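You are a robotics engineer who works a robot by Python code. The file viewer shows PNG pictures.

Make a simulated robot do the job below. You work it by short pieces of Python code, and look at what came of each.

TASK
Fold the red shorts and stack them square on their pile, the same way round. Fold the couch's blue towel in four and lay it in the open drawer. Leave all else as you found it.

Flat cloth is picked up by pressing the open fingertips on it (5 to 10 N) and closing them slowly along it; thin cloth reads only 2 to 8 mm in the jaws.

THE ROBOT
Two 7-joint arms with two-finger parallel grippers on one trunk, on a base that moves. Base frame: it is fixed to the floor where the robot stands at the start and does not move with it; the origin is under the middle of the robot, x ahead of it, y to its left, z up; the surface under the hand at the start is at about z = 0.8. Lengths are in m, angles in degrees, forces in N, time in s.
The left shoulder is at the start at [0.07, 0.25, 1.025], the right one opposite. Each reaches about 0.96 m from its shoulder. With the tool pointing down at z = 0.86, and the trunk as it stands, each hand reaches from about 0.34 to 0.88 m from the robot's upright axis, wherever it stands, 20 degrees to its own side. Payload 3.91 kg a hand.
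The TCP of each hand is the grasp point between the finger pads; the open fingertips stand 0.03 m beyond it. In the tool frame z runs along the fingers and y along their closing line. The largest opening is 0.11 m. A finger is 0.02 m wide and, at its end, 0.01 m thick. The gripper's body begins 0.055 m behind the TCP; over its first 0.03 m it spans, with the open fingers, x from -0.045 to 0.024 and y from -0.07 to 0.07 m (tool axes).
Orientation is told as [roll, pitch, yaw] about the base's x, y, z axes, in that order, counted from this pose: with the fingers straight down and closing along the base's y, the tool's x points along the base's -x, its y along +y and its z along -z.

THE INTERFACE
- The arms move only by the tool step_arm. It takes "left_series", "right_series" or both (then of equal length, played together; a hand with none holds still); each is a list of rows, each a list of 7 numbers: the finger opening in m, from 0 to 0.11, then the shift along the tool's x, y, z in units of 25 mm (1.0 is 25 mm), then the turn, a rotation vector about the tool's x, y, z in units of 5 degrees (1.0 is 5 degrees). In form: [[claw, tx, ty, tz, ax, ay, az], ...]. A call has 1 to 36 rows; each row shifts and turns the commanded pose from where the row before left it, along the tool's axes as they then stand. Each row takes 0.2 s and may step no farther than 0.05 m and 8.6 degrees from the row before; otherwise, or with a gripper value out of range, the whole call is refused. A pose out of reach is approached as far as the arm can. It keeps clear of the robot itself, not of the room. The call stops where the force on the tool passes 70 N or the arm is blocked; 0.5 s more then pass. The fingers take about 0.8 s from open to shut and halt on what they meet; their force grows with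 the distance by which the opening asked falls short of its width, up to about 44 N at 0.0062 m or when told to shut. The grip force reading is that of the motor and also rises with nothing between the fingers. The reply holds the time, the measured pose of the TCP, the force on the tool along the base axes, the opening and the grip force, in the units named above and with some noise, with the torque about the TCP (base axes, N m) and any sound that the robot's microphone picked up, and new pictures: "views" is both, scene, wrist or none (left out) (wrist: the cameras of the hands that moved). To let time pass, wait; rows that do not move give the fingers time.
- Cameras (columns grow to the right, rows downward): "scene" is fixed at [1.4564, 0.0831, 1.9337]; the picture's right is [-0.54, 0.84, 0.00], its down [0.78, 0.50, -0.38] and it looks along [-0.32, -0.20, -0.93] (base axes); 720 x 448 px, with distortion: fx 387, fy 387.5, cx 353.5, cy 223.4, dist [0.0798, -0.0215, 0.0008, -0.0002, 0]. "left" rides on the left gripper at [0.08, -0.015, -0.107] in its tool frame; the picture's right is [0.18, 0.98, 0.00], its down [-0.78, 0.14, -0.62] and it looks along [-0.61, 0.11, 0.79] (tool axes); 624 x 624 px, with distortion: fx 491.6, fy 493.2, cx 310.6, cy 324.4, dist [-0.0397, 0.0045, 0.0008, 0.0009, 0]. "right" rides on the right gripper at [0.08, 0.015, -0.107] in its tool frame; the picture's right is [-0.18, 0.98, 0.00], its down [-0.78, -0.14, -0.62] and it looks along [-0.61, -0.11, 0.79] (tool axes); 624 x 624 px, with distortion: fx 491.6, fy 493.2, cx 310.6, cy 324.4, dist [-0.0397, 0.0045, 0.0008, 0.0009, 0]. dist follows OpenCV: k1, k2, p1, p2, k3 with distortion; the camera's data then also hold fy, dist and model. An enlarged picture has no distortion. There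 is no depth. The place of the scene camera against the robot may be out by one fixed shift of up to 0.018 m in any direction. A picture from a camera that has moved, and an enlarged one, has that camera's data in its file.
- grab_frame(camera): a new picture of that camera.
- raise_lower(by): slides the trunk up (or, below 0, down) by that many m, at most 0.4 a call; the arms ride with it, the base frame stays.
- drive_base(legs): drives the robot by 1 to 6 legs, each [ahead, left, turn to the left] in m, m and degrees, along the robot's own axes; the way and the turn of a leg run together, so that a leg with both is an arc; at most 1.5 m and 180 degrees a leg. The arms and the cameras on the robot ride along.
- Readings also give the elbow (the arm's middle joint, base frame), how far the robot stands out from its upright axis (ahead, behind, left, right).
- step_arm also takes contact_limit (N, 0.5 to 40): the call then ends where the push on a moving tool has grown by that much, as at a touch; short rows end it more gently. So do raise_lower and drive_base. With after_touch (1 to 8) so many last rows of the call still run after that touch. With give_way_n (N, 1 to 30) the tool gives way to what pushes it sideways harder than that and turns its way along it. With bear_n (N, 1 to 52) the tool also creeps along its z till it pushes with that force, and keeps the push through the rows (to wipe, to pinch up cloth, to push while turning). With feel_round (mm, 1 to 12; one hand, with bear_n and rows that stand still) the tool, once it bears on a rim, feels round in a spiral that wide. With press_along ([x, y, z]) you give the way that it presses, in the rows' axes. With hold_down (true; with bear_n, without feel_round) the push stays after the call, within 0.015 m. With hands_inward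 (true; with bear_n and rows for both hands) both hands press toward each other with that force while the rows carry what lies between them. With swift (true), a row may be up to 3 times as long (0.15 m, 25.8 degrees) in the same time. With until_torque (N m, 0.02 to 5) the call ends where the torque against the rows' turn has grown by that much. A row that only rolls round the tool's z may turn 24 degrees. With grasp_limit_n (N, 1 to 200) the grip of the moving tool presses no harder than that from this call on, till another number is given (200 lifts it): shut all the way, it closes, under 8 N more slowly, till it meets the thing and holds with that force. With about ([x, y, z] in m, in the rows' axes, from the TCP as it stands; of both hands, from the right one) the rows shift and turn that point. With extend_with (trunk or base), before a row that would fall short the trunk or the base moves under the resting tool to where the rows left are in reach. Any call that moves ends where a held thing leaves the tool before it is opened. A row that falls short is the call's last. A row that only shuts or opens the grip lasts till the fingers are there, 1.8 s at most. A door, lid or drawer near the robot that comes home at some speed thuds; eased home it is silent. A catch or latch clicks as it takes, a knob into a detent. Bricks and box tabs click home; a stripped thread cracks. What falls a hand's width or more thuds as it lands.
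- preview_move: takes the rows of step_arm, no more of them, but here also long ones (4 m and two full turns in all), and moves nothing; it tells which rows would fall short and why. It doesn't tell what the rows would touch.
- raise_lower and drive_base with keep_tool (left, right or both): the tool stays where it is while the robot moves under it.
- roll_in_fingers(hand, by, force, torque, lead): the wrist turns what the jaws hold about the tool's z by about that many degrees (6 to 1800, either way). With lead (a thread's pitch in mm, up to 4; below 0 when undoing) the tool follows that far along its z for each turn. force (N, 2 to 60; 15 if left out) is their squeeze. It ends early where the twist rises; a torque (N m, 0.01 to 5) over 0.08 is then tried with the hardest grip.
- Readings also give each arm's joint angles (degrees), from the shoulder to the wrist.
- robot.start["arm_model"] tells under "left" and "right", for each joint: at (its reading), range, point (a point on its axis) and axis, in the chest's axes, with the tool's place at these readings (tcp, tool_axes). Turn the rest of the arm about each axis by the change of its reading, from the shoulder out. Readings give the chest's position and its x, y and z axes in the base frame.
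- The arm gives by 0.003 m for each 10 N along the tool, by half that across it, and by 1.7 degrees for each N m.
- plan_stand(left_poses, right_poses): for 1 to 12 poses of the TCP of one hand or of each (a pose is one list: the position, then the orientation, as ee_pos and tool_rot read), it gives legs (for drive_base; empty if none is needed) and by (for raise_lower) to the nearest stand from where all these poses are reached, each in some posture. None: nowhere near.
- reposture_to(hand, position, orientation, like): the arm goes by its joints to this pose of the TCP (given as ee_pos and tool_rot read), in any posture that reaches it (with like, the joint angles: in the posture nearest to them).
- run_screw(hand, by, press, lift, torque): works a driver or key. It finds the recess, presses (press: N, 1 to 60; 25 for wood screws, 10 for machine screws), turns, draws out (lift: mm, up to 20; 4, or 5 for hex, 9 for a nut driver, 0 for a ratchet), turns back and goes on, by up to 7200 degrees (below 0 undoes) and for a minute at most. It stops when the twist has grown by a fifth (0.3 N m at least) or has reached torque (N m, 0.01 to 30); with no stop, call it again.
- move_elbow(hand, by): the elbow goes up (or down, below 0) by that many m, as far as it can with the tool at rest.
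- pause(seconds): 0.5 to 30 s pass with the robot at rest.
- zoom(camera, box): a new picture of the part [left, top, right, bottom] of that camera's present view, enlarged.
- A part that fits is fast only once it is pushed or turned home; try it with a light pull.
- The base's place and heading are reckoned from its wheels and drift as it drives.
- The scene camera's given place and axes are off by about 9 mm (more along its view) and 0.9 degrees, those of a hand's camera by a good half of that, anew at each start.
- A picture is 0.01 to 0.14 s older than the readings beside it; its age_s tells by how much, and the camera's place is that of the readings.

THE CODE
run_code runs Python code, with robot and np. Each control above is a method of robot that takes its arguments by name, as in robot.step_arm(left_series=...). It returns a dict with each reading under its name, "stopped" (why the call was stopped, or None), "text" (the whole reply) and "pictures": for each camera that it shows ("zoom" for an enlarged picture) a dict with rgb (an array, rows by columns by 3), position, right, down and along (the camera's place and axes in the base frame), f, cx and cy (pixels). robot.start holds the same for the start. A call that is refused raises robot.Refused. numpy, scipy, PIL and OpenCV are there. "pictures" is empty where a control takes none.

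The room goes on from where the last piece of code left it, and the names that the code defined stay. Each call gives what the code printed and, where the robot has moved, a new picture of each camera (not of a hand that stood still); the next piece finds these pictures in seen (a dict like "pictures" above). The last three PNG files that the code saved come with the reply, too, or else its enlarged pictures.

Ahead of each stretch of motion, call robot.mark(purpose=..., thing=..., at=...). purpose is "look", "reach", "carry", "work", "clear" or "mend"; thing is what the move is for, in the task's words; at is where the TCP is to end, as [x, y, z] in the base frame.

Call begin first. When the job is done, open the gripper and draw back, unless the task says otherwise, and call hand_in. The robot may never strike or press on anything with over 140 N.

Request:
begin()

```text
The code runs in /workdir/runs/start0.
time_s: 0.0
left_ee_pos: [0.5713, 0.1913, 0.9725]
left_tool_rot: [0.1, 0.2, 0.3]
left_ft_force: [0.0, 0.0, 0.0]
left_torque: [0.0, 0.0, 0.0]
left_finger_gap: 0.11
left_finger_force: 0.0
left_joint angles: [105.8, 41.5, -90.1, 101.1, 103.6, -97.9, 60.8]
left_elbow: [0.371, 0.5, 1.1099]
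right_ee_pos: [0.4403, -0.2413, 0.9484]
right_tool_rot: [0.3, 0.1, 0.0]
right_ft_force: [0.0, 0.0, 0.0]
right_torque: [0.0, 0.0, 0.0]
right_finger_gap: 0.11
right_finger_force: 0.1
right_joint angles: [104.0, 57.9, -85.9, 126.3, -74.4, 98.0, -110.1]
right_elbow: [0.2921, -0.5778, 1.082]
trunk travel left (down, up): [-0.46, 0.48]
robot x, y, heading: [-0.0016, -0.0018, 0.1]
stands out: [0.62, 0.29, 0.57, 0.65]
chest position: [0.0039, -0.0004, 1.0244]
chest axes: [[1.0, 0.0, -0.0037], [0.0, 1.0, 0.0003], [0.0037, -0.0003, 1.0]]
at 0 s; pictures: scene, right, left
```

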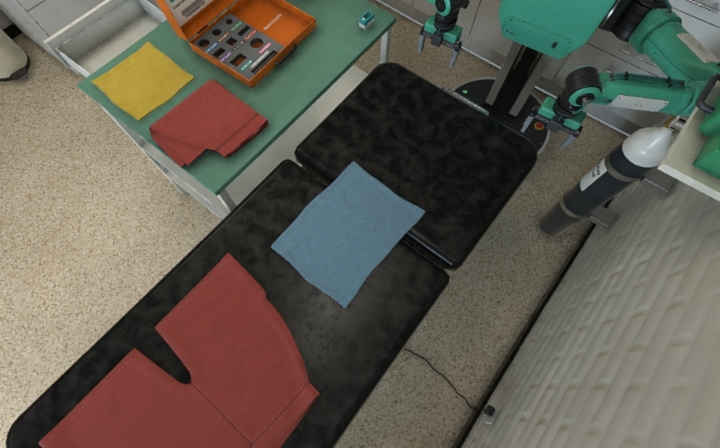

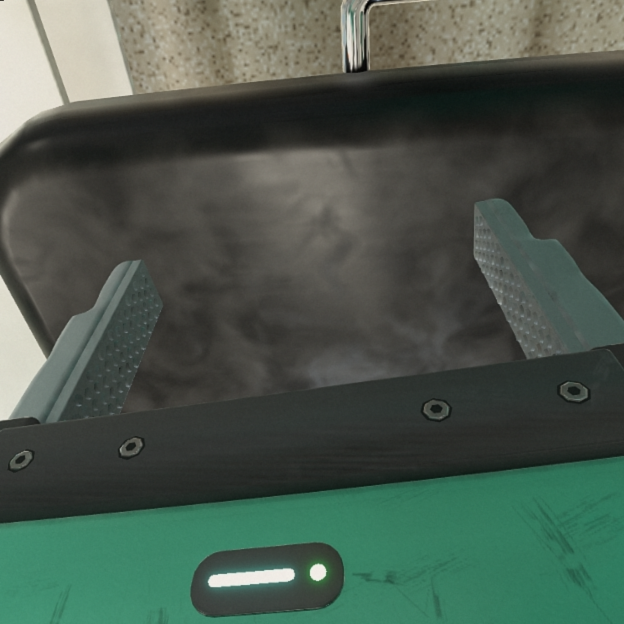

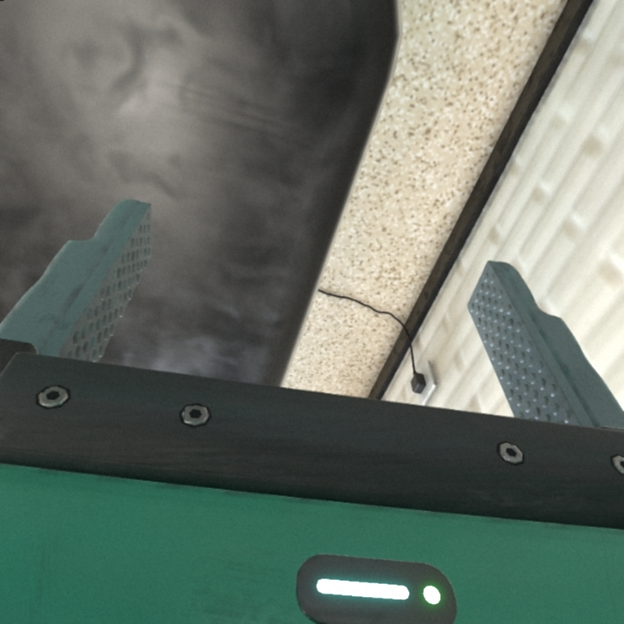

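```python
import numpy as np, cv2
from PIL import Image
print(robot.start.keys())
print({k:v for k,v in robot.start['pictures']['scene'].items() if k!='rgb'})
print(robot.start['arm_model'])
z1=robot.zoom(camera='scene',box=[0,0,360,224])
z2=robot.zoom(camera='scene',box=[0,224,360,448])
z3=robot.zoom(camera='scene',box=[130,60,290,180])
print(z1['text'])
print({k:v for k,v in z1['pictures']['zoom'].items() if k!='rgb'}, z1['pictures']['zoom']['rgb'].shape)
```

```text
dict_keys(['stopped', 'text', 'time_s', 'left_ee_pos', 'left_tool_rot', 'left_ft_force', 'left_torque', 'left_finger_gap', 'left_finger_force', 'left_joint angles', 'left_elbow', 'right_ee_pos', 'right_tool_rot', 'right_ft_force', 'right_torque', 'right_finger_gap', 'right_finger_force', 'right_joint angles', 'right_elbow', 'trunk travel left (down, up)', 'robot x, y, heading', 'stands out', 'chest position', 'chest axes', 'pictures', 'arm_model'])
{'position': array([1.4564, 0.0831, 1.9337]), 'right': array([-0.543 ,  0.8397,  0.    ]), 'down': array([ 0.7782,  0.5032, -0.3758]), 'along': array([-0.3155, -0.2041, -0.9267]), 'f': 387.0, 'cx': 353.5, 'cy': 223.4, 'fy': 387.5, 'dist': array([ 0.0798, -0.0215,  0.0008, -0.0002,  0.    ]), 'model': 'radial', 'age_s': 0.12}
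{'left': {'at': [105.82, 41.54, -90.1, 101.15, 103.62, -97.93, 60.85], 'range': [[-66.0, 170.0], [-23.0, 147.0], [-147.0, 147.0], [2.0, 144.0], [-164.0, 164.0], [-115.0, 115.0], [-172.0, 172.0]], 'point': [[0.0662, 0.1747, 0.0005], [0.0662, 0.2503, 0.0005], [0.1526, 0.3299, 0.0253], [0.3667, 0.5007, 0.0867], [0.4409, 0.4087, 0.1078], [0.5634, 0.1917, 0.1427], [0.5637, 0.1918, 0.0877]], 'axis': [[0.0, -1.0, 0.0003], [-0.2761, 0.0003, 0.9611], [-0.7194, -0.6633, -0.2064], [0.275, 0.001, -0.9614], [-0.4868, 0.8625, -0.1384], [-0.8705, -0.4921, -0.0046], [-0.0042, -0.002, 1.0]], 'slides': [False, False, False, False, False, False, False], 'tcp': [0.5642, 0.192, -0.0473], 'tool_axes': [[-1.0, -0.0057, -0.0042], [-0.0057, 1.0, 0.0019], [0.0042, 0.002, -1.0]]}, 'right': {'at': [104.04, 57.87, -85.93, 126.32, -74.42, 98.03, -110.15], 'range': [[-66.0, 170.0], [-23.0, 147.0], [-147.0, 147.0], [2.0, 144.0], [-164.0, 164.0], [-115.0, 115.0], [-172.0, 172.0]], 'point': [[0.0662, -0.1741, 0.0006], [0.0662, -0.2497, 0.0007], [0.1281, -0.3513, 0.0164], [0.2885, -0.5778, 0.0587], [0.3465, -0.4751, 0.0812], [0.4322, -0.2414, 0.1177], [0.4325, -0.2412, 0.0627]], 'axis': [[0.0, -1.0, 0.0003], [0.2462, -0.0003, -0.9692], [0.5155, -0.8468, 0.1312], [-0.3037, -0.0374, 0.952], [0.3403, 0.9291, 0.1451], [-0.9388, 0.3444, -0.0038], [0.0054, 0.0038, -1.0]], 'slides': [False, False, False, False, False, False, False], 'tcp': [0.4332, -0.2407, -0.0723], 'tool_axes': [[-1.0, 0.0, -0.0054], [0.0, 1.0, 0.0038], [0.0054, 0.0038, -1.0]]}}
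2.06 times; it has an f, cx and cy of its own
{'position': array([1.4564, 0.0831, 1.9337]), 'right': array([-0.543 ,  0.8397,  0.    ]), 'down': array([ 0.7782,  0.5032, -0.3758]), 'along': array([-0.3155, -0.2041, -0.9267]), 'f': 795.4, 'cx': 699.7, 'cy': 448.6, 'age_s': 0.12} (450, 720, 3)
at 0 s; pictures: 002_zoom.png, 003_zoom.png, 004_zoom.png
```

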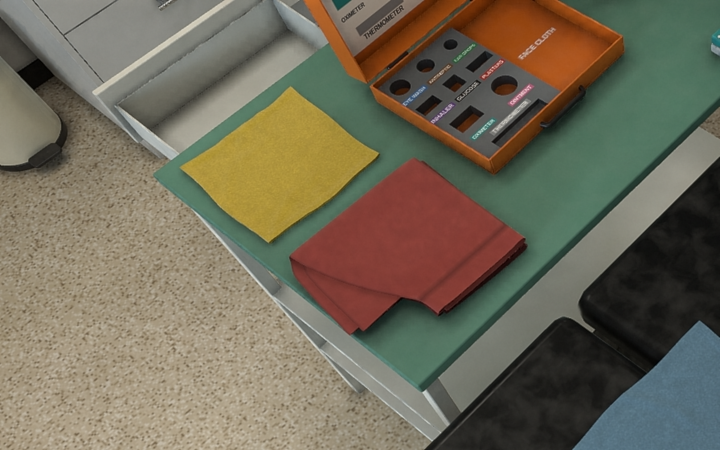

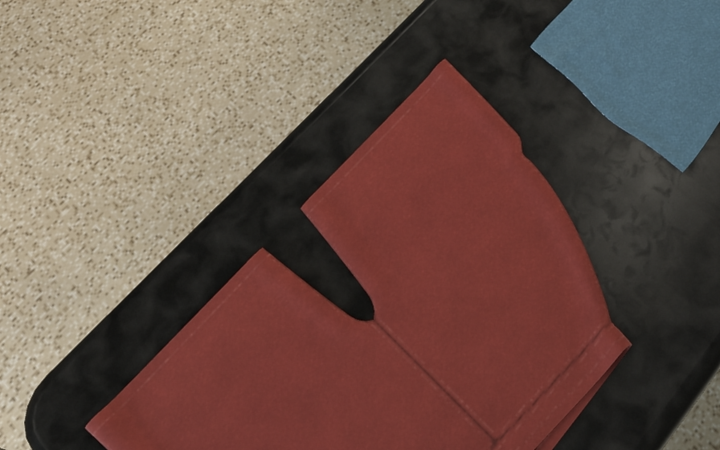

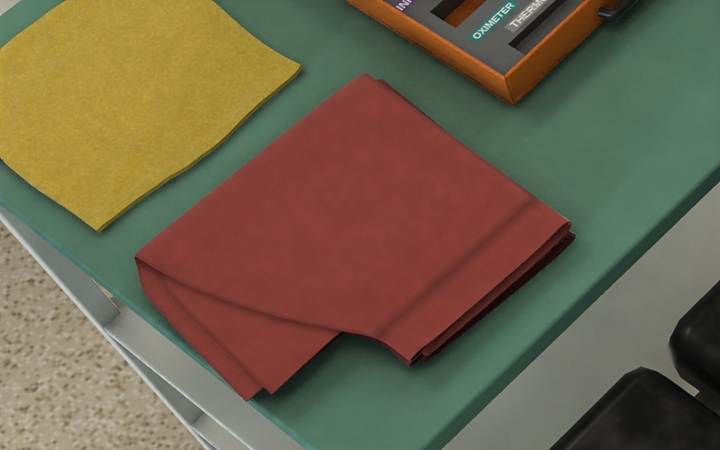

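```python
def ray(cam,u,v):
    fx=cam['f']; fy=cam.get('fy',fx)
    if cam.get('dist') is not None:
        K=np.array([[fx,0,cam['cx']],[0,fy,cam['cy']],[0,0,1]])
        p=cv2.undistortPoints(np.array([[[u,v]]],float),K,np.array(cam['dist'],float))[0,0]
    else: p=((u-cam['cx'])/fx,(v-cam['cy'])/fy)
    d=np.array(cam['along'])+p[0]*np.array(cam['right'])+p[1]*np.array(cam['down'])
    return np.array(cam['position']),d
def hit(cam,u,v,z):
    o,d=ray(cam,u,v); return o+d*(z-o[2])/d[2]
def proj(cam,P):
    P=np.atleast_2d(np.array(P,float))-np.array(cam['position'])
    z=P@np.array(cam['along']); x=P@np.array(cam['right'])/z; y=P@np.array(cam['down'])/z
    if cam.get('dist') is not None:
        k1,k2,p1,p2,k3=cam['dist']; r2=x*x+y*y; s=1+k1*r2+k2*r2*r2+k3*r2**3
        bad=r2>2.2
        x,y=x*s+2*p1*x*y+p2*(r2+2*x*x), y*s+p1*(r2+2*y*y)+2*p2*x*y
        x[bad]=1e3
    out=np.stack([cam['f']*x+cam['cx'],cam.get('fy',cam['f'])*y+cam['cy']],1)
    out[z<=0]=-1e4
    return out
def ortho(cam,z,x0,x1,y0,y1,res=0.002,grid=0.1,name=None):
    # picture right = +x, up = +y
    xs=np.arange(x0,x1,res); ys=np.arange(y1,y0,-res)
    X,Y=np.meshgrid(xs,ys)
    uv=proj(cam,np.stack([X.ravel(),Y.ravel(),np.full(X.size,z)],1)).astype(np.float32)
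    im=cv2.remap(np.ascontiguousarray(cam['rgb']),uv[:,0].reshape(X.shape),uv[:,1].reshape(X.shape),cv2.INTER_CUBIC)
    if grid:
        ov=im.copy()
        for x in np.arange(np.ceil(x0/grid)*grid,x1,grid):
            c=int(round((x-x0)/res)); cv2.line(ov,(c,0),(c,im.shape[0]),(255,255,0),1); cv2.putText(im,'%.2f'%x,(c+2,12),0,0.38,(255,255,255),1); cv2.putText(ov,'%.2f'%x,(c+2,12),0,0.38,(255,255,255),1)
        for y in np.arange(np.ceil(y0/grid)*grid,y1,grid):
            r=int(round((y1-y)/res)); cv2.line(ov,(0,r),(im.shape[1],r),(255,255,0),1); cv2.putText(im,'%.2f'%y,(2,r-2),0,0.38,(255,255,255),1); cv2.putText(ov,'%.2f'%y,(2,r-2),0,0.38,(255,255,255),1)
        im=cv2.addWeighted(ov,0.3,im,0.7,0)
    if name: Image.fromarray(im).save(name)
    return im
S0=robot.start['pictures']['scene']
ortho(S0,0.8,-0.2,2.4,-1.9,0.7,res=0.0025,name='o.png')
za=robot.zoom(camera='scene',box=[30,0,190,100]); Image.fromarray(za['pictures']['zoom']['rgb']).save('a.png')
zb=robot.zoom(camera='scene',box=[360,0,720,224]); Image.fromarray(zb['pictures']['zoom']['rgb']).save('b.png')
```

```text
at 0 s; pictures: o.png, a.png, b.png
```

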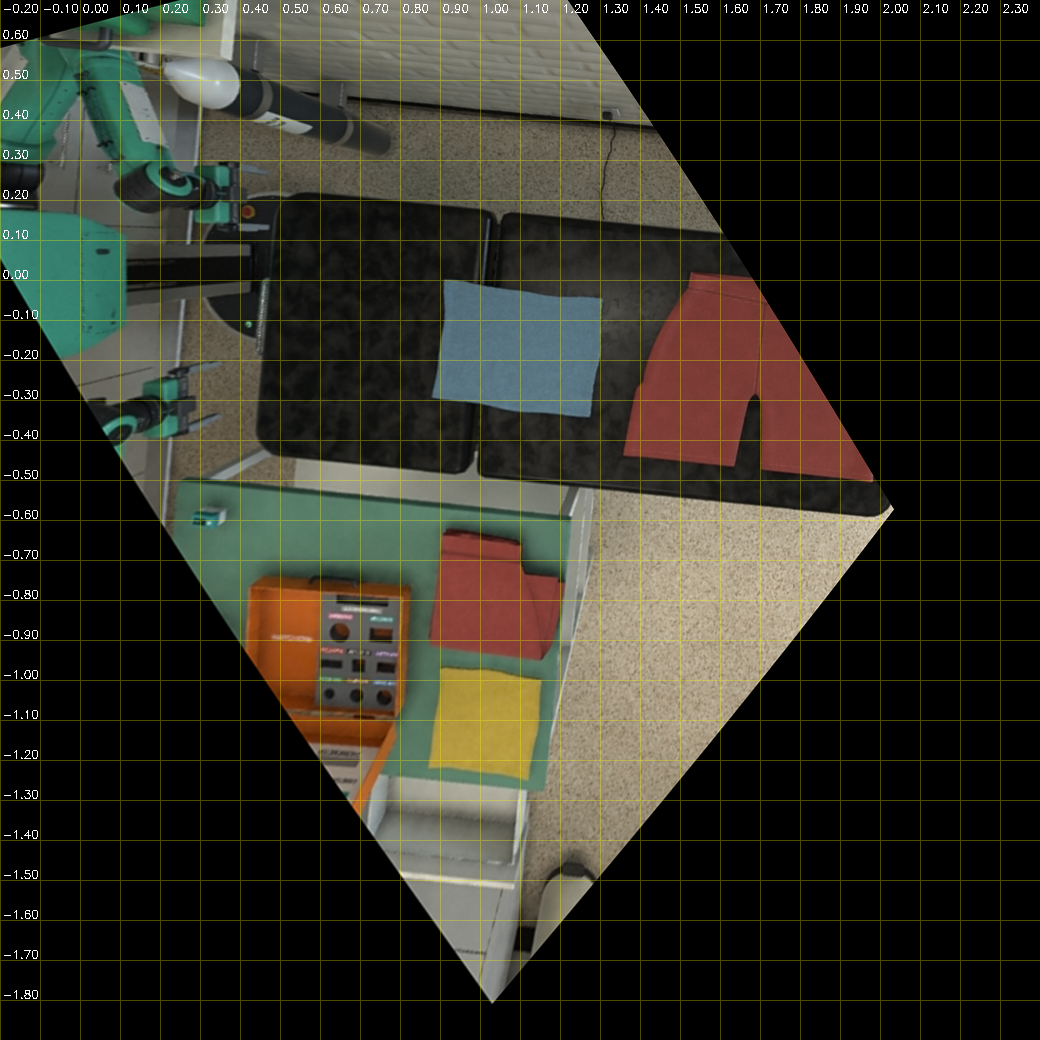

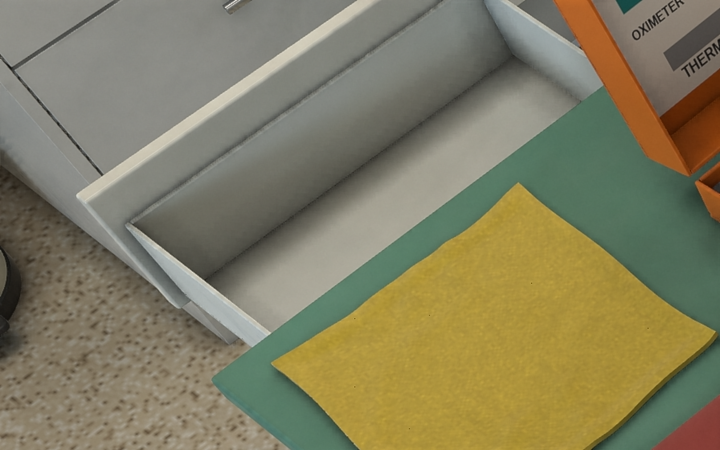

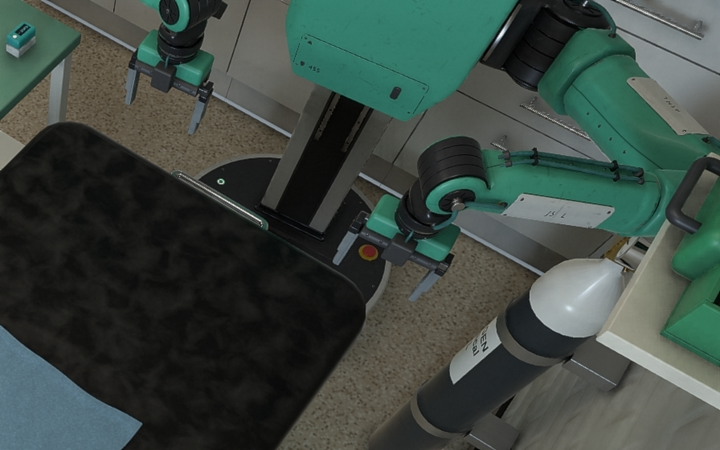

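```python
ortho(S0,0.0,-1.2,2.6,-3.2,1.2,res=0.004,grid=0.2,name='o.png')
R0=robot.start['pictures']['right']; L0=robot.start['pictures']['left']
def tri(obs):
    A=np.zeros((3,3)); b=np.zeros(3)
    for c,u,v in obs:
        o,d=ray(c,u,v); d=d/np.linalg.norm(d); M=np.eye(3)-np.outer(d,d); A+=M; b+=M@o
    P=np.linalg.solve(A,b)
    return P,[np.round(proj(c,P)[0]-[u,v],1) for c,u,v in obs]
print('plug',tri([(S0,489,411),(L0,418,382)]))
ortho(R0,0.8,0.2,0.9,-0.6,0.1,res=0.001,name='a.png')
zb=robot.zoom(camera='scene',box=[0,0,130,90]); Image.fromarray(zb['pictures']['zoom']['rgb']).save('b.png')
```

```text
plug (array([1.2510934 , 0.57712722, 0.24649787]), [array([1.2, 0.6]), array([-1.9, -0.4])])
at 0 s; pictures: o.png, a.png, b.png
```

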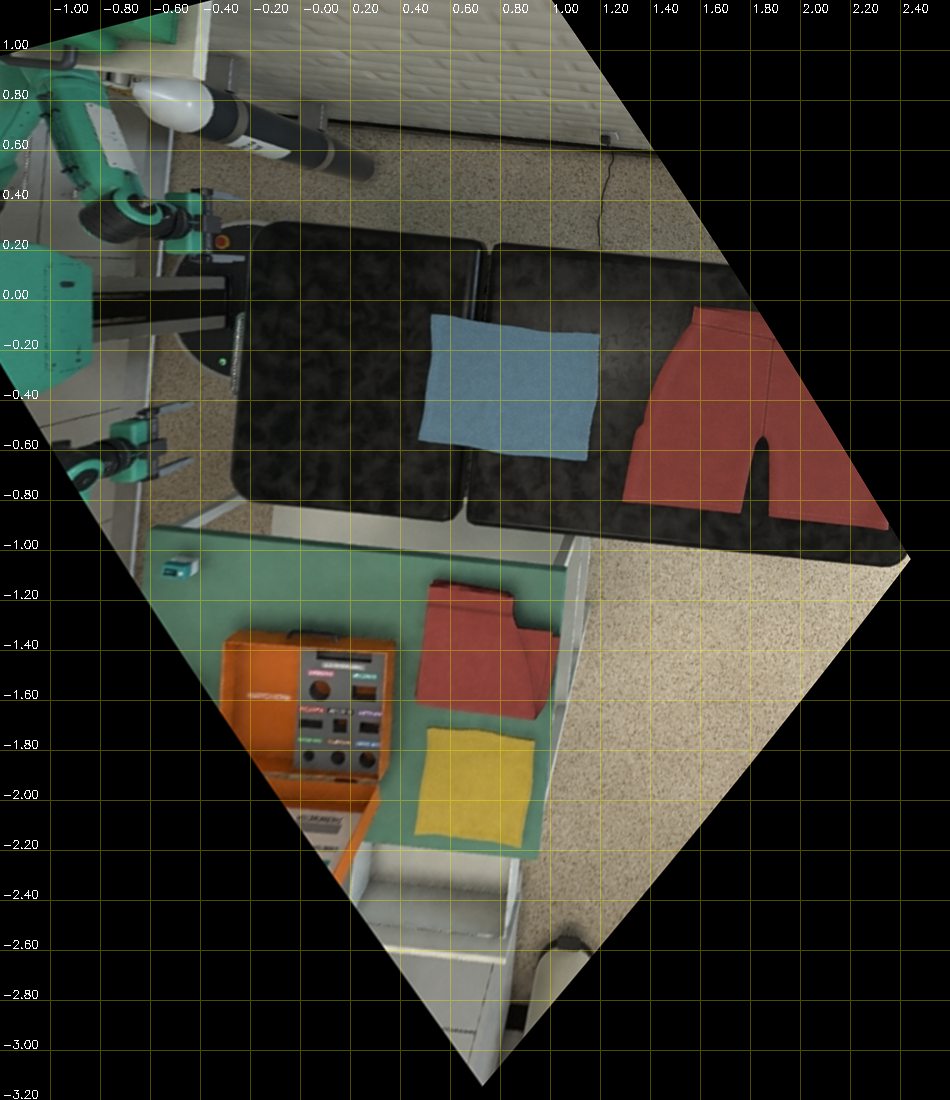

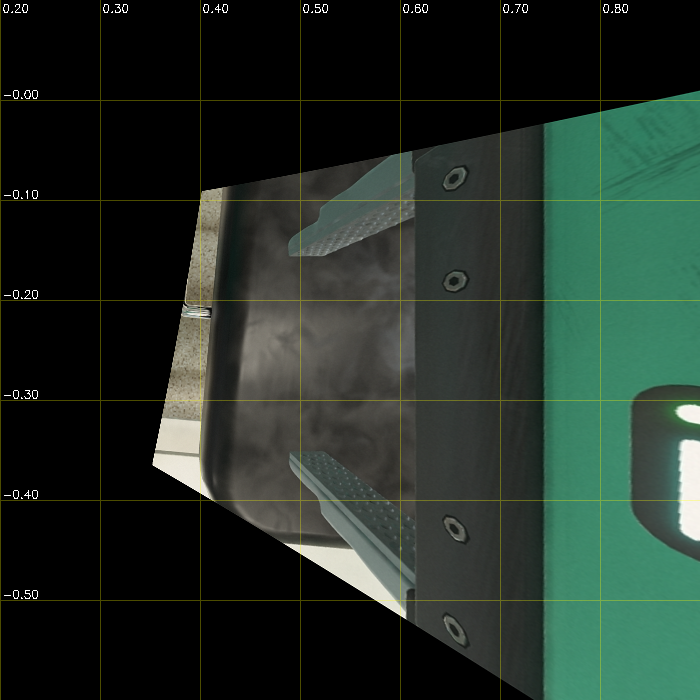

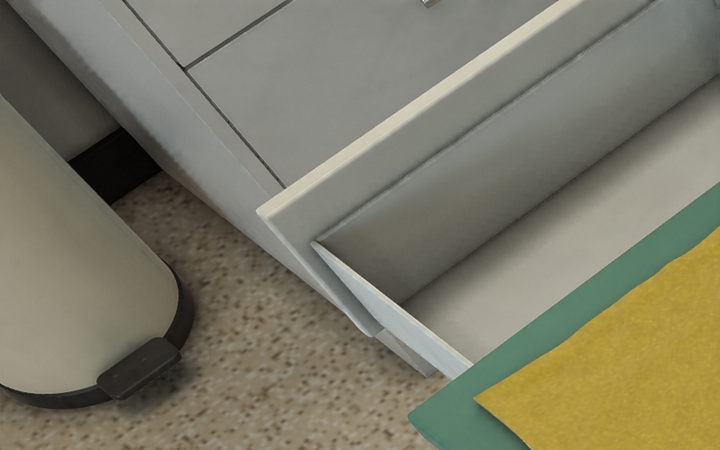

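```python
from scipy.spatial.transform import Rotation as Rot
from scipy.optimize import least_squares
AM=robot.start['arm_model']
Rz=lambda a: Rot.from_euler('z',a,degrees=True).as_matrix()
RD=np.diag([-1.,1,-1])
def rpy2R(rpy): return Rot.from_euler('xyz',rpy,degrees=True).as_matrix()@RD
def R2rpy(R): return Rot.from_matrix(R@RD.T).as_euler('xyz',degrees=True)
def fk(side,q):
    m=AM[side]; R=np.eye(3); t=np.zeros(3); pts=[]
    for i in range(7):
        p=np.array(m['point'][i]); a=np.array(m['axis'][i]); a=a/np.linalg.norm(a)
        pts.append(R@p+t)
        Ri=Rot.from_rotvec(a*np.radians(q[i]-m['at'][i])).as_matrix()
        t=R@(p-Ri@p)+t; R=R@Ri
    return R@np.array(m['tcp'])+t, R@np.array(m['tool_axes']).T, np.array(pts)
def ik(side,p,R,q0,elbow=None,w=0.05):
    rg=np.array(AM[side]['range'])
    def f(q):
        P,Rq,pts=fk(side,q)
        r=[(P-p)*10,Rot.from_matrix(Rq@R.T).as_rotvec()*3,(q-np.array(q0))*1e-4]
        if elbow is not None: r.append((pts[3]-elbow)*w)
        return np.concatenate(r)
    s=least_squares(f,np.clip(q0,rg[:,0]+3,rg[:,1]-3),bounds=(rg[:,0]+2,rg[:,1]-2))
    P,Rq,pts=fk(side,s.x)
    return s.x,np.linalg.norm(P-p),np.degrees(Rot.from_matrix(Rq@R.T).magnitude()),pts
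for s in ('left','right'):
    print(s,np.round(fk(s,np.zeros(7))[2],3).tolist(),np.round(fk(s,np.zeros(7))[0],3))
TH=-5.6
def room(P): P=np.array(P,float); return Rz(-TH)@P
def base(P): P=np.array(P,float); return Rz(TH)@P
zz=robot.zoom(camera='scene',box=[70,70,250,230]); Z1=zz['pictures']['zoom']; Image.fromarray(Z1['rgb']).save('a.png')
zz=robot.zoom(camera='scene',box=[340,0,540,125]); Z2=zz['pictures']['zoom']; Image.fromarray(Z2['rgb']).save('b.png')
zz=robot.zoom(camera='scene',box=[560,0,720,220]); Z3=zz['pictures']['zoom']; Image.fromarray(Z3['rgb']).save('c.png')
print(Z1['rgb'].shape,Z2['rgb'].shape,Z3['rgb'].shape)
```

```text
left [[0.066, 0.175, 0.0], [0.066, 0.25, 0.0], [0.067, 0.25, -0.12], [0.088, 0.25, -0.399], [0.068, 0.25, -0.518], [0.069, 0.25, -0.77], [0.069, 0.25, -0.825]] [ 0.07  0.25 -0.96]
right [[0.066, -0.174, 0.001], [0.066, -0.25, 0.001], [0.067, -0.25, -0.119], [0.088, -0.25, -0.399], [0.068, -0.25, -0.518], [0.069, -0.25, -0.769], [0.069, -0.25, -0.824]] [ 0.07  -0.25  -0.959]
(450, 720, 3) (450, 720, 3) (450, 720, 3)
at 0 s; pictures: a.png, b.png, c.png
```

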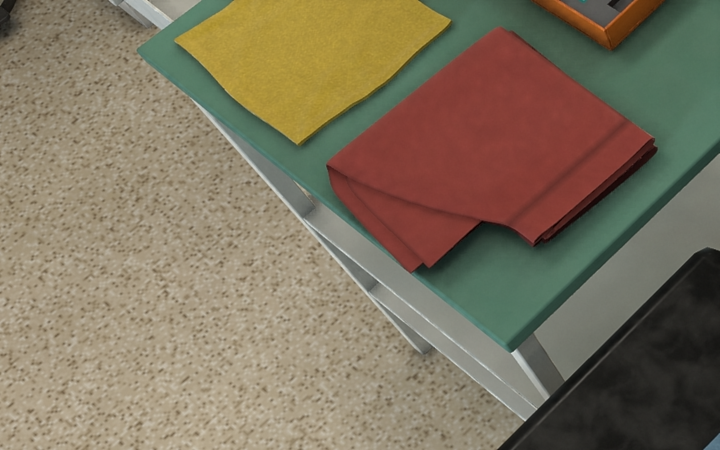

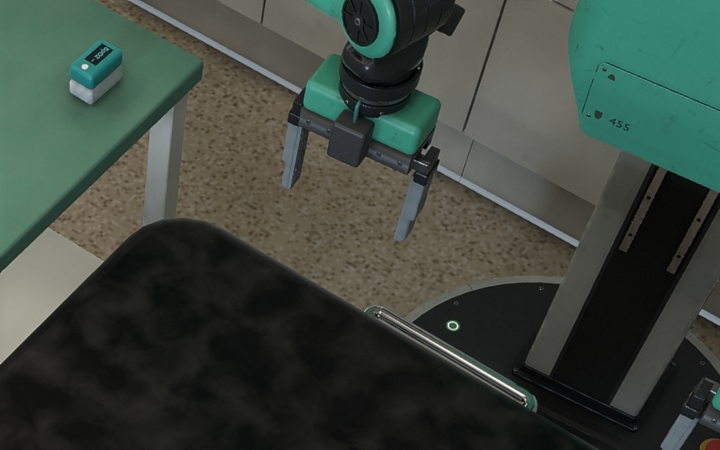

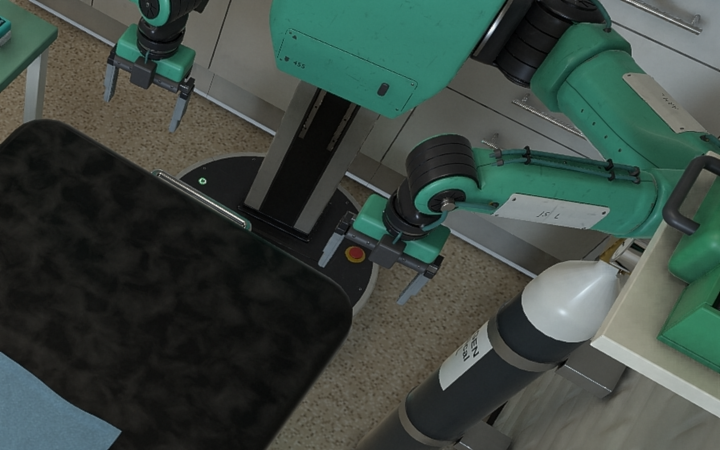

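```python
from scipy.spatial.transform import Slerp
from scipy.interpolate import PchipInterpolator
ST=dict(robot.start)
def upd(r):
    global ST
    for k,v in r.items():
        if k not in('pictures',): ST[k]=v
    return r
def pose(side): return np.array(ST[side+'_ee_pos'],float), rpy2R(ST[side+'_tool_rot'])
def ori(yaw,tilt=0,roll=0): return Rz(yaw)@Rot.from_euler('y',-tilt,degrees=True).as_matrix()@Rot.from_euler('x',roll,degrees=True).as_matrix()@RD
GAP={'left':0.11,'right':0.11}
def rows_from(p0,R0,seq):
    rows=[]; p,R=p0,R0
    for P,Q,g in seq:
        d=R.T@(P-p)/0.025; w=np.degrees(Rot.from_matrix(R.T@Q).as_rotvec())/5
        rows.append([float(np.clip(g,0,0.11))]+[float(x) for x in d]+[float(x) for x in w]); p,R=P,Q
    return rows
def curve(side,wps,start=None):
    p0,R0=start if start is not None else pose(side)
    P=[p0]; Rs=[R0]; G=[GAP[side]]
    for w in wps:
        P.append(np.array(w[0],float)); Rs.append(Rs[-1] if len(w)<2 or w[1] is None else w[1]); G.append(G[-1] if len(w)<3 or w[2] is None else w[2])
    seg=[max(np.linalg.norm(P[i+1]-P[i])/0.05,np.degrees(Rot.from_matrix(Rs[i].T@Rs[i+1]).magnitude())/8.6,1e-3) for i in range(len(P)-1)]
    return np.array(P),Rs,np.array(G),np.array(seg)
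def plan(left=None,right=None,speed=0.75,n=None,hold=0,ease=True):
    C={s:curve(s,w) for s,w in(('left',left),('right',right)) if w is not None}
    if len(C)==2 and len(C['left'][3])==len(C['right'][3]):
        m=np.maximum(C['left'][3],C['right'][3]); C={s:(c[0],c[1],c[2],m) for s,c in C.items()}
    L=max(c[3].sum() for c in C.values())
    N=n or max(2,int(np.ceil(L/speed))+(2 if ease else 0))
    while True:
        v=np.ones(N)
        if ease and N>=4: v[0]=v[-1]=0.35; v[1]=v[-2]=0.75
        s_=np.cumsum(v)/v.sum(); out={}; ok=True
        for s,(P,Rs,G,seg) in C.items():
            t=np.concatenate([[0],np.cumsum(seg)])/seg.sum(); t[-1]=1
            fp=PchipInterpolator(t,P) ; sl=Slerp(t,Rot.from_matrix(np.array(Rs)))
            seq=[(fp(min(x,1)),sl(min(x,1)).as_matrix(),np.interp(x,t,G)) for x in s_]
            rows=rows_from(P[0],Rs[0],seq)+[[float(G[-1]),0,0,0,0,0,0]]*hold
            a=np.array(rows)
            if np.linalg.norm(a[:,1:4],axis=1).max()>1.98 or np.linalg.norm(a[:,4:],axis=1).max()>1.70: ok=False
            out[s+'_series']=rows
        if ok: return out
        N+=1
def show(r,keys=('ee_pos','tool_rot','ft_force','finger_gap','joint angles','elbow')):
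    print('t',r.get('time_s'),'stopped:',r.get('stopped'))
    for s in('left','right'):
        print(' ',s,{k:r.get(s+'_'+k) for k in keys if s+'_'+k in r})
    extra=[l for l in r['text'].split('\n') if not l.startswith(('left_','right_','time_s','chest axes'))]
    print('  ',' | '.join(extra))
def go(left=None,right=None,speed=0.75,n=None,hold=0,ease=True,quiet=False,**kw):
    pl=plan(left,right,speed,n,hold,ease)
    N=len(list(pl.values())[0]); k=int(np.ceil(N/36)); step=int(np.ceil(N/k))
    for i in range(0,N,step):
        r=upd(robot.step_arm(**{a:b[i:i+step] for a,b in pl.items()},**kw))
        if r['stopped']: break
    for s in('left','right'):
        if s+'_series' in pl: GAP[s]=pl[s+'_series'][-1][0]
    if not quiet: show(r)
    return r
wp=[([0.40,-0.45,1.03],ori(-50,8)),([0.28,-0.62,1.08],ori(-98,30))]
pl=plan(right=wp); print(len(pl['right_series']))
print(robot.preview_move(**pl)['text'])
q,e,ea,pts=ik('right',np.array(wp[-1][0])-ST['chest position'],wp[-1][1],ST['right_joint angles']); print(q.round(),e,ea,(pts+ST['chest position']).round(2))
for nm,(u,v) in dict(foot=(422,352)).items(): print(nm,room(hit(Z1,u,v,0)))
for z in (0.74,0.77,0.8): print(z,[room(hit(Z1,u,v,z)).round(3) for u,v in[(138,48),(508,347)]],room(hit(Z2,202,62,z)).round(3))
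```

```text
18
right hand would fall short: row 11, 12, 13, 14, 15, 16, 17, 18 (row 11: joint 1, 6 at its end (1 is at the shoulder); short by 0.018 m and 4.0 degrees; another posture of the arm reaches the last pose; with extend_with the robot looks for a place from which the rows are in reach)
[ 50. 118. -27. 121. -90. 113. -75.] 3.815255286417983e-06 0.0006173983070010067 [[ 0.07 -0.17  1.02]
 [ 0.07 -0.25  1.03]
 [ 0.03 -0.36  1.06]
 [-0.06 -0.61  1.15]
 [ 0.06 -0.59  1.19]
 [ 0.29 -0.53  1.24]
 [ 0.29 -0.55  1.2 ]]
foot [ 1.27208257 -1.08888258  0.        ]
0.74 [array([ 1.264, -1.23 ,  0.74 ]), array([ 1.268, -0.51 ,  0.74 ])] [ 0.234 -0.511  0.74 ]
0.77 [array([ 1.268, -1.193,  0.77 ]), array([ 1.272, -0.492,  0.77 ])] [ 0.264 -0.492  0.77 ]
0.8 [array([ 1.273, -1.157,  0.8  ]), array([ 1.277, -0.473,  0.8  ])] [ 0.294 -0.474  0.8  ]
at 0 s; pictures: scene
```

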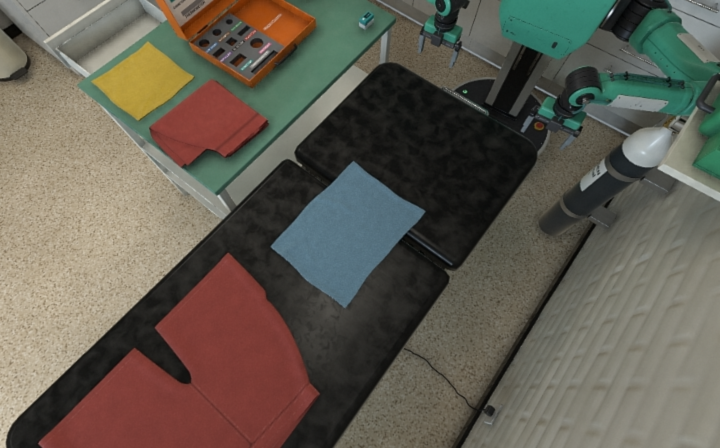

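```python
for tgt,o in [([0.34,-0.50,1.02],ori(-105,15)),([0.34,-0.56,1.02],ori(-105,22)),([0.32,-0.62,1.0],ori(-102,25)),([0.36,-0.45,1.05],ori(-108,10)),([0.32,-0.66,0.98],ori(-100,30))]:
    pl=plan(right=[(tgt,o)]); print(tgt,len(pl['right_series']),robot.preview_move(**pl)['text'])
    q,e,ea,pts=ik('right',np.array(tgt)-ST['chest position'],o,ST['right_joint angles']); print(q.round(),round(e,3),round(ea,1),(pts[3]+ST['chest position']).round(2))
```

```text
[0.34, -0.5, 1.02] 19 right hand would fall short: row 16, 17, 18, 19 (row 16: joint 1, 6 at its end (1 is at the shoulder); short by 0.016 m and 6.0 degrees; another posture of the arm reaches the last pose; with extend_with the robot looks for a place from which the rows are in reach)
[ 168.   79. -145.  123.  -78.  113.  -38.] 0.054 1.8 [ 0.1  -0.64  1.11]
[0.34, -0.56, 1.02] 19 right hand would fall short: row 14, 15, 16, 17, 18, 19 (row 14: joint 1, 3, 6 at its end (1 is at the shoulder); short by 0.019 m and 6.0 degrees; another posture of the arm reaches the last pose; with extend_with the robot looks for a place from which the rows are in reach)
[ 163.   80. -145.  116.  -89.  113.  -48.] 0.087 4.2 [ 0.11 -0.64  1.1 ]
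[0.32, -0.62, 1.0] 19 right hand would fall short: row 12, 13, 14, 15, 16, 17, 18, 19 (row 12: joint 1, 3, 6 at its end (1 is at the shoulder); short by 0.017 m and 4.0 degrees; another posture of the arm reaches the last pose; with extend_with the robot looks for a place from which the rows are in reach)
[ 59. 107. -41. 120. -96. 113. -67.] 0.0 0.0 [-0.01 -0.64  1.09]
[0.36, -0.45, 1.05] 19 right hand would fall short: row 18, 19 (row 18: joint 1, 6 at its end (1 is at the shoulder); short by 0.004 m and 1.0 degrees; another posture of the arm reaches the last pose; with extend_with the robot looks for a place from which the rows are in reach)
[ 168.   76. -140.  122.  -68.  113.  -32.] 0.018 0.4 [ 0.11 -0.64  1.13]
[0.32, -0.66, 0.98] 19 right hand would fall short: row 11, 12, 13, 14, 15, 16, 17, 18 (row 11: joint 6 at its end (1 is at the shoulder); short by 0.014 m and 3.0 degrees; another posture of the arm reaches the last pose; with extend_with the robot looks for a place from which the rows are in reach)
[  74.  106.  -58.  118. -108.  113.  -74.] 0.0 0.0 [-0.02 -0.64  1.06]
at 0 s; pictures: scene
```

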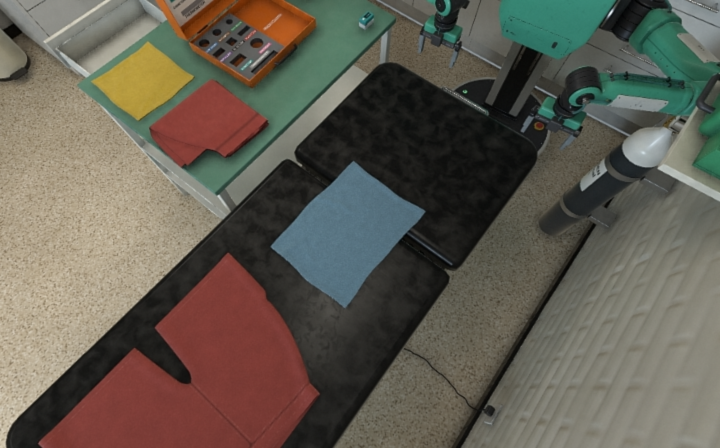

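```python
def postures(side,p,R,nn=40,seed=0):
    rng=np.random.default_rng(seed); rg=np.array(AM[side]['range']); out=[]
    for i in range(nn):
        q0=rg[:,0]+(rg[:,1]-rg[:,0])*rng.random(7) if i%2 else np.array(ST[side+'_joint angles'])+rng.normal(0,35,7)
        q,e,ea,pts=ik(side,p,R,q0)
        if e<0.002 and ea<0.5: out.append((np.minimum(q-rg[:,0],rg[:,1]-q).min(),q,pts))
    return out
ch=np.array(ST['chest position']); qn=np.array(ST['right_joint angles'])
for tgt,o in [([0.32,-0.68,0.98],ori(-100,28)),([0.36,-0.62,0.96],ori(-104,28))]:
    print(tgt)
    for m,q,pts in sorted(postures('right',np.array(tgt)-ch,o),key=lambda a:np.abs(a[1]-qn).sum())[:8]:
        path=np.array([fk('right',qn+(q-qn)*s)[0]+ch for s in np.linspace(0,1,11)])
        print(round(m),q.round(),(pts[3]+ch).round(2),'minz',path[:,2].min().round(2))
```

```text
[0.32, -0.68, 0.98]
2 [  81.  106.  -63.  115. -109.  113.  -79.] [-0.02 -0.64  1.05] minz 0.95
2 [  81.  106.  -63.  115. -109.  113.  -79.] [-0.02 -0.64  1.05] minz 0.95
2 [  81.  106.  -63.  115. -109.  113.  -79.] [-0.02 -0.64  1.05] minz 0.95
2 [  81.  106.  -63.  115. -109.  113.  -79.] [-0.02 -0.64  1.05] minz 0.95
2 [  81.  106.  -63.  115. -109.  113.  -79.] [-0.02 -0.64  1.05] minz 0.95
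2 [  81.  106.  -63.  115. -109.  113.  -79.] [-0.02 -0.64  1.05] minz 0.95
2 [  81.  106.  -63.  115. -109.  113.  -79.] [-0.02 -0.64  1.05] minz 0.95
2 [  81.  106.  -63.  115. -109.  113.  -79.] [-0.02 -0.64  1.05] minz 0.95
[0.36, -0.62, 0.96]
2 [  53.  100.  -41.  118. -103.  113.  -62.] [ 0.03 -0.65  1.07] minz 0.92
2 [  53.  100.  -41.  118. -103.  113.  -62.] [ 0.03 -0.65  1.07] minz 0.92
2 [  53.  100.  -41.  118. -103.  113.  -62.] [ 0.03 -0.65  1.07] minz 0.92
2 [  53.  100.  -41.  118. -103.  113.  -62.] [ 0.03 -0.65  1.07] minz 0.92
2 [  53.  100.  -41.  118. -103.  113.  -62.] [ 0.03 -0.65  1.07] minz 0.92
2 [  53.  100.  -41.  118. -103.  113.  -62.] [ 0.03 -0.65  1.07] minz 0.92
2 [  53.  100.  -41.  118. -103.  113.  -62.] [ 0.03 -0.65  1.07] minz 0.92
2 [  53.  100.  -41.  118. -103.  113.  -62.] [ 0.03 -0.65  1.07] minz 0.92
at 0 s; pictures: none, as the robot has not moved
```

```python
for tgt,o in [([0.36,-0.62,0.95],ori(-105,15)),([0.34,-0.68,0.95],ori(-105,15)),([0.36,-0.66,0.94],ori(-105,20)),([0.38,-0.60,0.94],ori(-108,14)),([0.34,-0.70,0.94],ori(-103,18)),([0.40,-0.66,0.94],ori(-108,20))]:
    pl=plan(right=[(tgt,o)]); print(tgt,len(pl['right_series']),robot.preview_move(**pl)['text'][:200])
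    q,e,ea,pts=ik('right',np.array(tgt)-ST['chest position'],o,ST['right_joint angles']); print(q.round(),round(e,3),round(ea,1),(pts[3]+ST['chest position']).round(2))
```

```text
[0.36, -0.62, 0.95] 19 every row is in reach
[ 91.  99. -74. 114. -97. 113. -64.] 0.0 0.0 [ 0.03 -0.65  1.03]
[0.34, -0.68, 0.95] 19 every row is in reach
[ 100.  103.  -82.  108. -102.  113.  -75.] 0.0 0.0 [ 0.   -0.64  1.02]
[0.36, -0.66, 0.94] 19 every row is in reach
[  98.  100.  -83.  110. -105.  113.  -70.] 0.0 0.0 [ 0.02 -0.65  1.02]
[0.38, -0.6, 0.94] 19 every row is in reach
[ 96.  96. -80. 113. -96. 113. -58.] 0.0 0.0 [ 0.05 -0.65  1.03]
[0.34, -0.7, 0.94] 19 every row is in reach
[ 100.  103.  -83.  106. -106.  111.  -80.] 0.0 0.0 [-0.   -0.64  1.01]
[0.4, -0.66, 0.94] 19 every row is in reach
[  95.   94.  -81.  105. -105.  113.  -66.] 0.0 0.0 [ 0.06 -0.65  1.03]
at 0 s; pictures: scene
```

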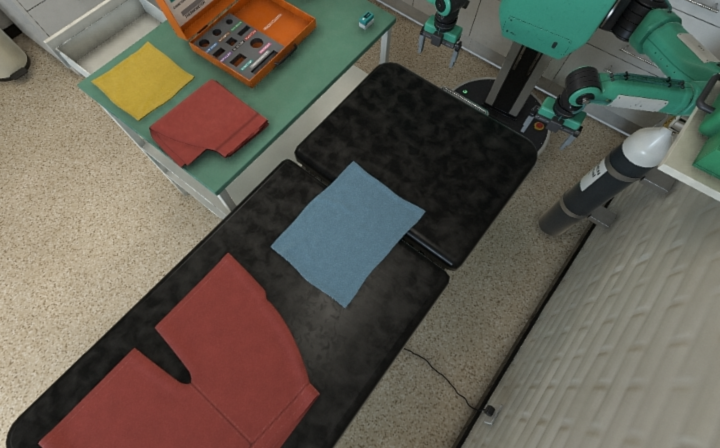

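```python
for tgt,o in [([0.34,-0.69,0.985],ori(-105,16)),([0.35,-0.69,0.98],ori(-105,14)),([0.35,-0.68,0.975],ori(-105,12))]:
    wp=[([0.41,-0.45,0.98],ori(-48,4)),(tgt,o)]
    t=robot.preview_move(**plan(right=wp))['text']; print(tgt,t[:150])
    if t.startswith('every'): break
if t.startswith('every'):
    robot.mark(purpose='look',thing='the way round the table to the red shorts',at=tgt)
    r=go(right=wp)
```

```text
[0.34, -0.69, 0.985] every row is in reach
t 5.0 stopped: None
  left {'ee_pos': [0.5711, 0.1908, 0.973], 'tool_rot': [0.2, 0.2, 0.3], 'ft_force': [0.1, -0.1, 0.6], 'finger_gap': 0.11, 'joint angles': [105.9, 41.5, -90.3, 101.0, 103.7, -97.9, 60.7], 'elbow': [0.371, 0.5, 1.1099]}
  right {'ee_pos': [0.3388, -0.6892, 0.9865], 'tool_rot': [0.2, -16.1, -105.1], 'ft_force': [-0.2, 0.1, -0.2], 'finger_gap': 0.11, 'joint angles': [80.0, 103.0, -59.7, 105.4, -98.7, 113.4, -76.6], 'elbow': [-0.0001, -0.6441, 1.0471]}
   right joints allow a turn about the tool's z of: [250.0, -90.0] | trunk travel left (down, up): [-0.46, 0.48] | robot x, y, heading: [-0.0016, -0.0018, 0.1] | stands out: [0.62, 0.29, 0.57, 0.72] | chest position: [0.003, -0.0011, 1.0243]
at 5 s; pictures: scene, right
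```

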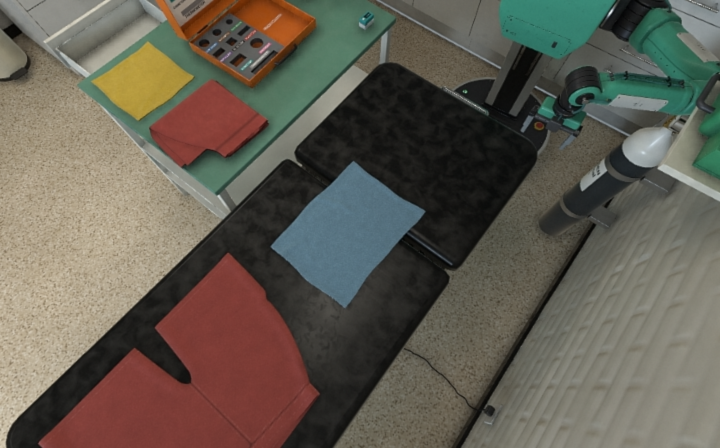

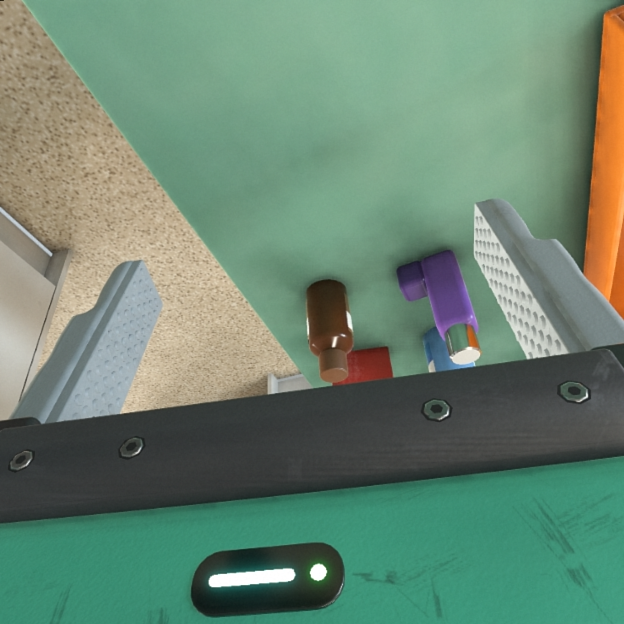

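```python
R1=seen['right']
print(R1['position'])
print('case corner',tri([(R1,612,10),(S0,314.5,19.5)]))
for z in(0.78,0.8,0.82,0.84):
    print(z,'edge',room(hit(R1,25,0,z)).round(3),room(hit(R1,250,318,z)).round(3),'scene corner',room(hit(Z2,202,62,z)).round(3))
for nm,b,t in[('bottle',(327,293),(334,372)),('inhaler',(440,262),(466,354))]:
    B=hit(R1,*b,0.8); o,d=ray(R1,*t); s=((B-o)[:2]@d[:2])/(d[:2]@d[:2]); print(nm,B.round(3),(o+s*d).round(3))
for p in[(0,208),(52,253),(70,249),(268,375),(300,375),(160,405)]: print(p,room(hit(R1,*p,0)).round(2))
ortho(R1,0.0,-1.2,1.2,-2.6,-0.4,res=0.004,grid=0.2,name='o.png');
```

```text
[ 0.3806 -0.5891  1.0677]
case corner (array([ 0.47240822, -0.72644106,  0.8466881 ]), [array([1. , 3.3]), array([0.3, 0.3])])
0.78 edge [ 0.278 -0.599  0.78 ] [ 0.271 -0.891  0.78 ] scene corner [ 0.274 -0.486  0.78 ]
0.8 edge [ 0.289 -0.596  0.8  ] [ 0.282 -0.868  0.8  ] scene corner [ 0.294 -0.474  0.8  ]
0.82 edge [ 0.3   -0.592  0.82 ] [ 0.294 -0.844  0.82 ] scene corner [ 0.315 -0.461  0.82 ]
0.84 edge [ 0.311 -0.589  0.84 ] [ 0.305 -0.82   0.84 ] scene corner [ 0.335 -0.449  0.84 ]
bottle [ 0.271 -0.892  0.8  ] [ 0.271 -0.892  0.878]
inhaler [ 0.367 -0.9    0.8  ] [ 0.367 -0.9    0.888]
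(0, 208) [-0.59 -1.11  0.  ]
(52, 253) [-0.59 -1.3   0.  ]
(70, 249) [-0.52 -1.3   0.  ]
(268, 375) [-0.28 -2.21  0.  ]
(300, 375) [-0.15 -2.27  0.  ]
(160, 405) [-0.84 -2.26  0.  ]
at 5 s; pictures: o.png
```

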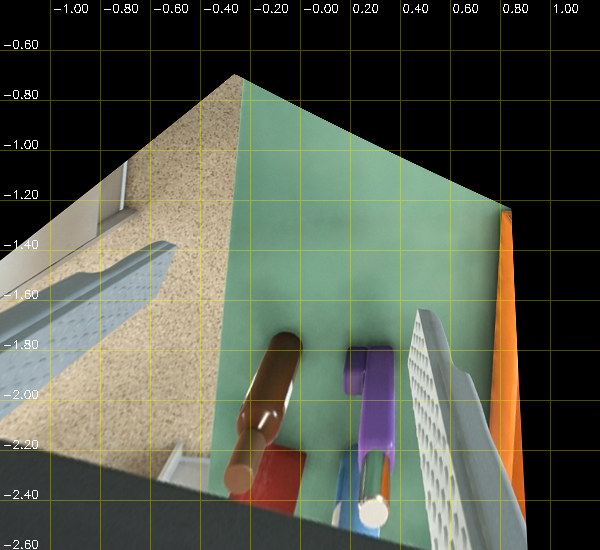

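```python
def leg_to(x,y,h,frm=None):
    x0,y0,h0=frm if frm is not None else ST['robot x, y, heading']
    dh=h-h0; a=np.radians(dh); d=Rz(-h0)[:2,:2]@np.array([x-x0,y-y0])
    if abs(a)>1e-4:
        M=np.array([[np.sin(a),-(1-np.cos(a))],[1-np.cos(a),np.sin(a)]])/a; d=np.linalg.solve(M,d)
    return [float(d[0]),float(d[1]),float(dh)]
def legs_room(pts):
    cur=ST['robot x, y, heading']; L=[]
    for u,v,h in pts:
        b=base([u,v,0]); L.append(leg_to(b[0],b[1],h+TH,cur)); cur=(b[0],b[1],h+TH)
    return L
robot.mark(purpose='reach',thing='red shorts (drive round the table)',at=[1.85,-0.35,1.0])
L=legs_room([(-0.08,-0.25,0)]); print(L)
r=upd(robot.drive_base(legs=L)); show(r)
if not r['stopped']:
    r=upd(robot.raise_lower(by=0.32)); show(r)
```

```text
[[-0.0908570595058206, -0.2439389619684136, -5.699999999999999]]
t 7.3 stopped: None
  left {'ee_pos': [0.4842, -0.1109, 0.9729], 'tool_rot': [0.2, 0.2, -5.6], 'ft_force': [0.0, 0.4, 0.3], 'finger_gap': 0.11, 'joint angles': [105.9, 41.4, -90.3, 101.0, 103.7, -97.9, 60.7], 'elbow': [0.317, 0.2179, 1.1099]}
  right {'ee_pos': [0.1621, -0.9624, 0.9861], 'tool_rot': [0.2, -16.0, -111.0], 'ft_force': [-0.3, 0.0, 0.0], 'finger_gap': 0.11, 'joint angles': [80.0, 103.1, -59.7, 105.4, -98.7, 113.3, -76.7], 'elbow': [-0.1699, -0.881, 1.0467]}
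   trunk travel left (down, up): [-0.459, 0.481] | robot x, y, heading: [-0.1064, -0.2419, -5.8] | stands out: [0.62, 0.29, 0.57, 0.72] | chest position: [-0.101, -0.2428, 1.0241]
t 11.9 stopped: None
  left {'ee_pos': [0.4849, -0.1113, 1.2918], 'tool_rot': [0.2, 0.3, -5.6], 'ft_force': [-0.1, 0.0, 0.1], 'finger_gap': 0.11, 'joint angles': [106.0, 41.4, -90.4, 101.0, 103.8, -97.8, 60.8], 'elbow': [0.3169, 0.2181, 1.4301]}
  right {'ee_pos': [0.1632, -0.9623, 1.3056], 'tool_rot': [0.2, -16.1, -111.0], 'ft_force': [-0.4, 0.0, -0.2], 'finger_gap': 0.11, 'joint angles': [79.8, 103.2, -59.6, 105.4, -98.7, 113.2, -76.8], 'elbow': [-0.171, -0.8811, 1.3672]}
   trunk travel left (down, up): [-0.779, 0.161] | robot x, y, heading: [-0.1064, -0.2419, -5.8] | stands out: [0.62, 0.29, 0.57, 0.72] | chest position: [-0.0996, -0.2432, 1.3435]
at 12 s; pictures: scene, right, left
```

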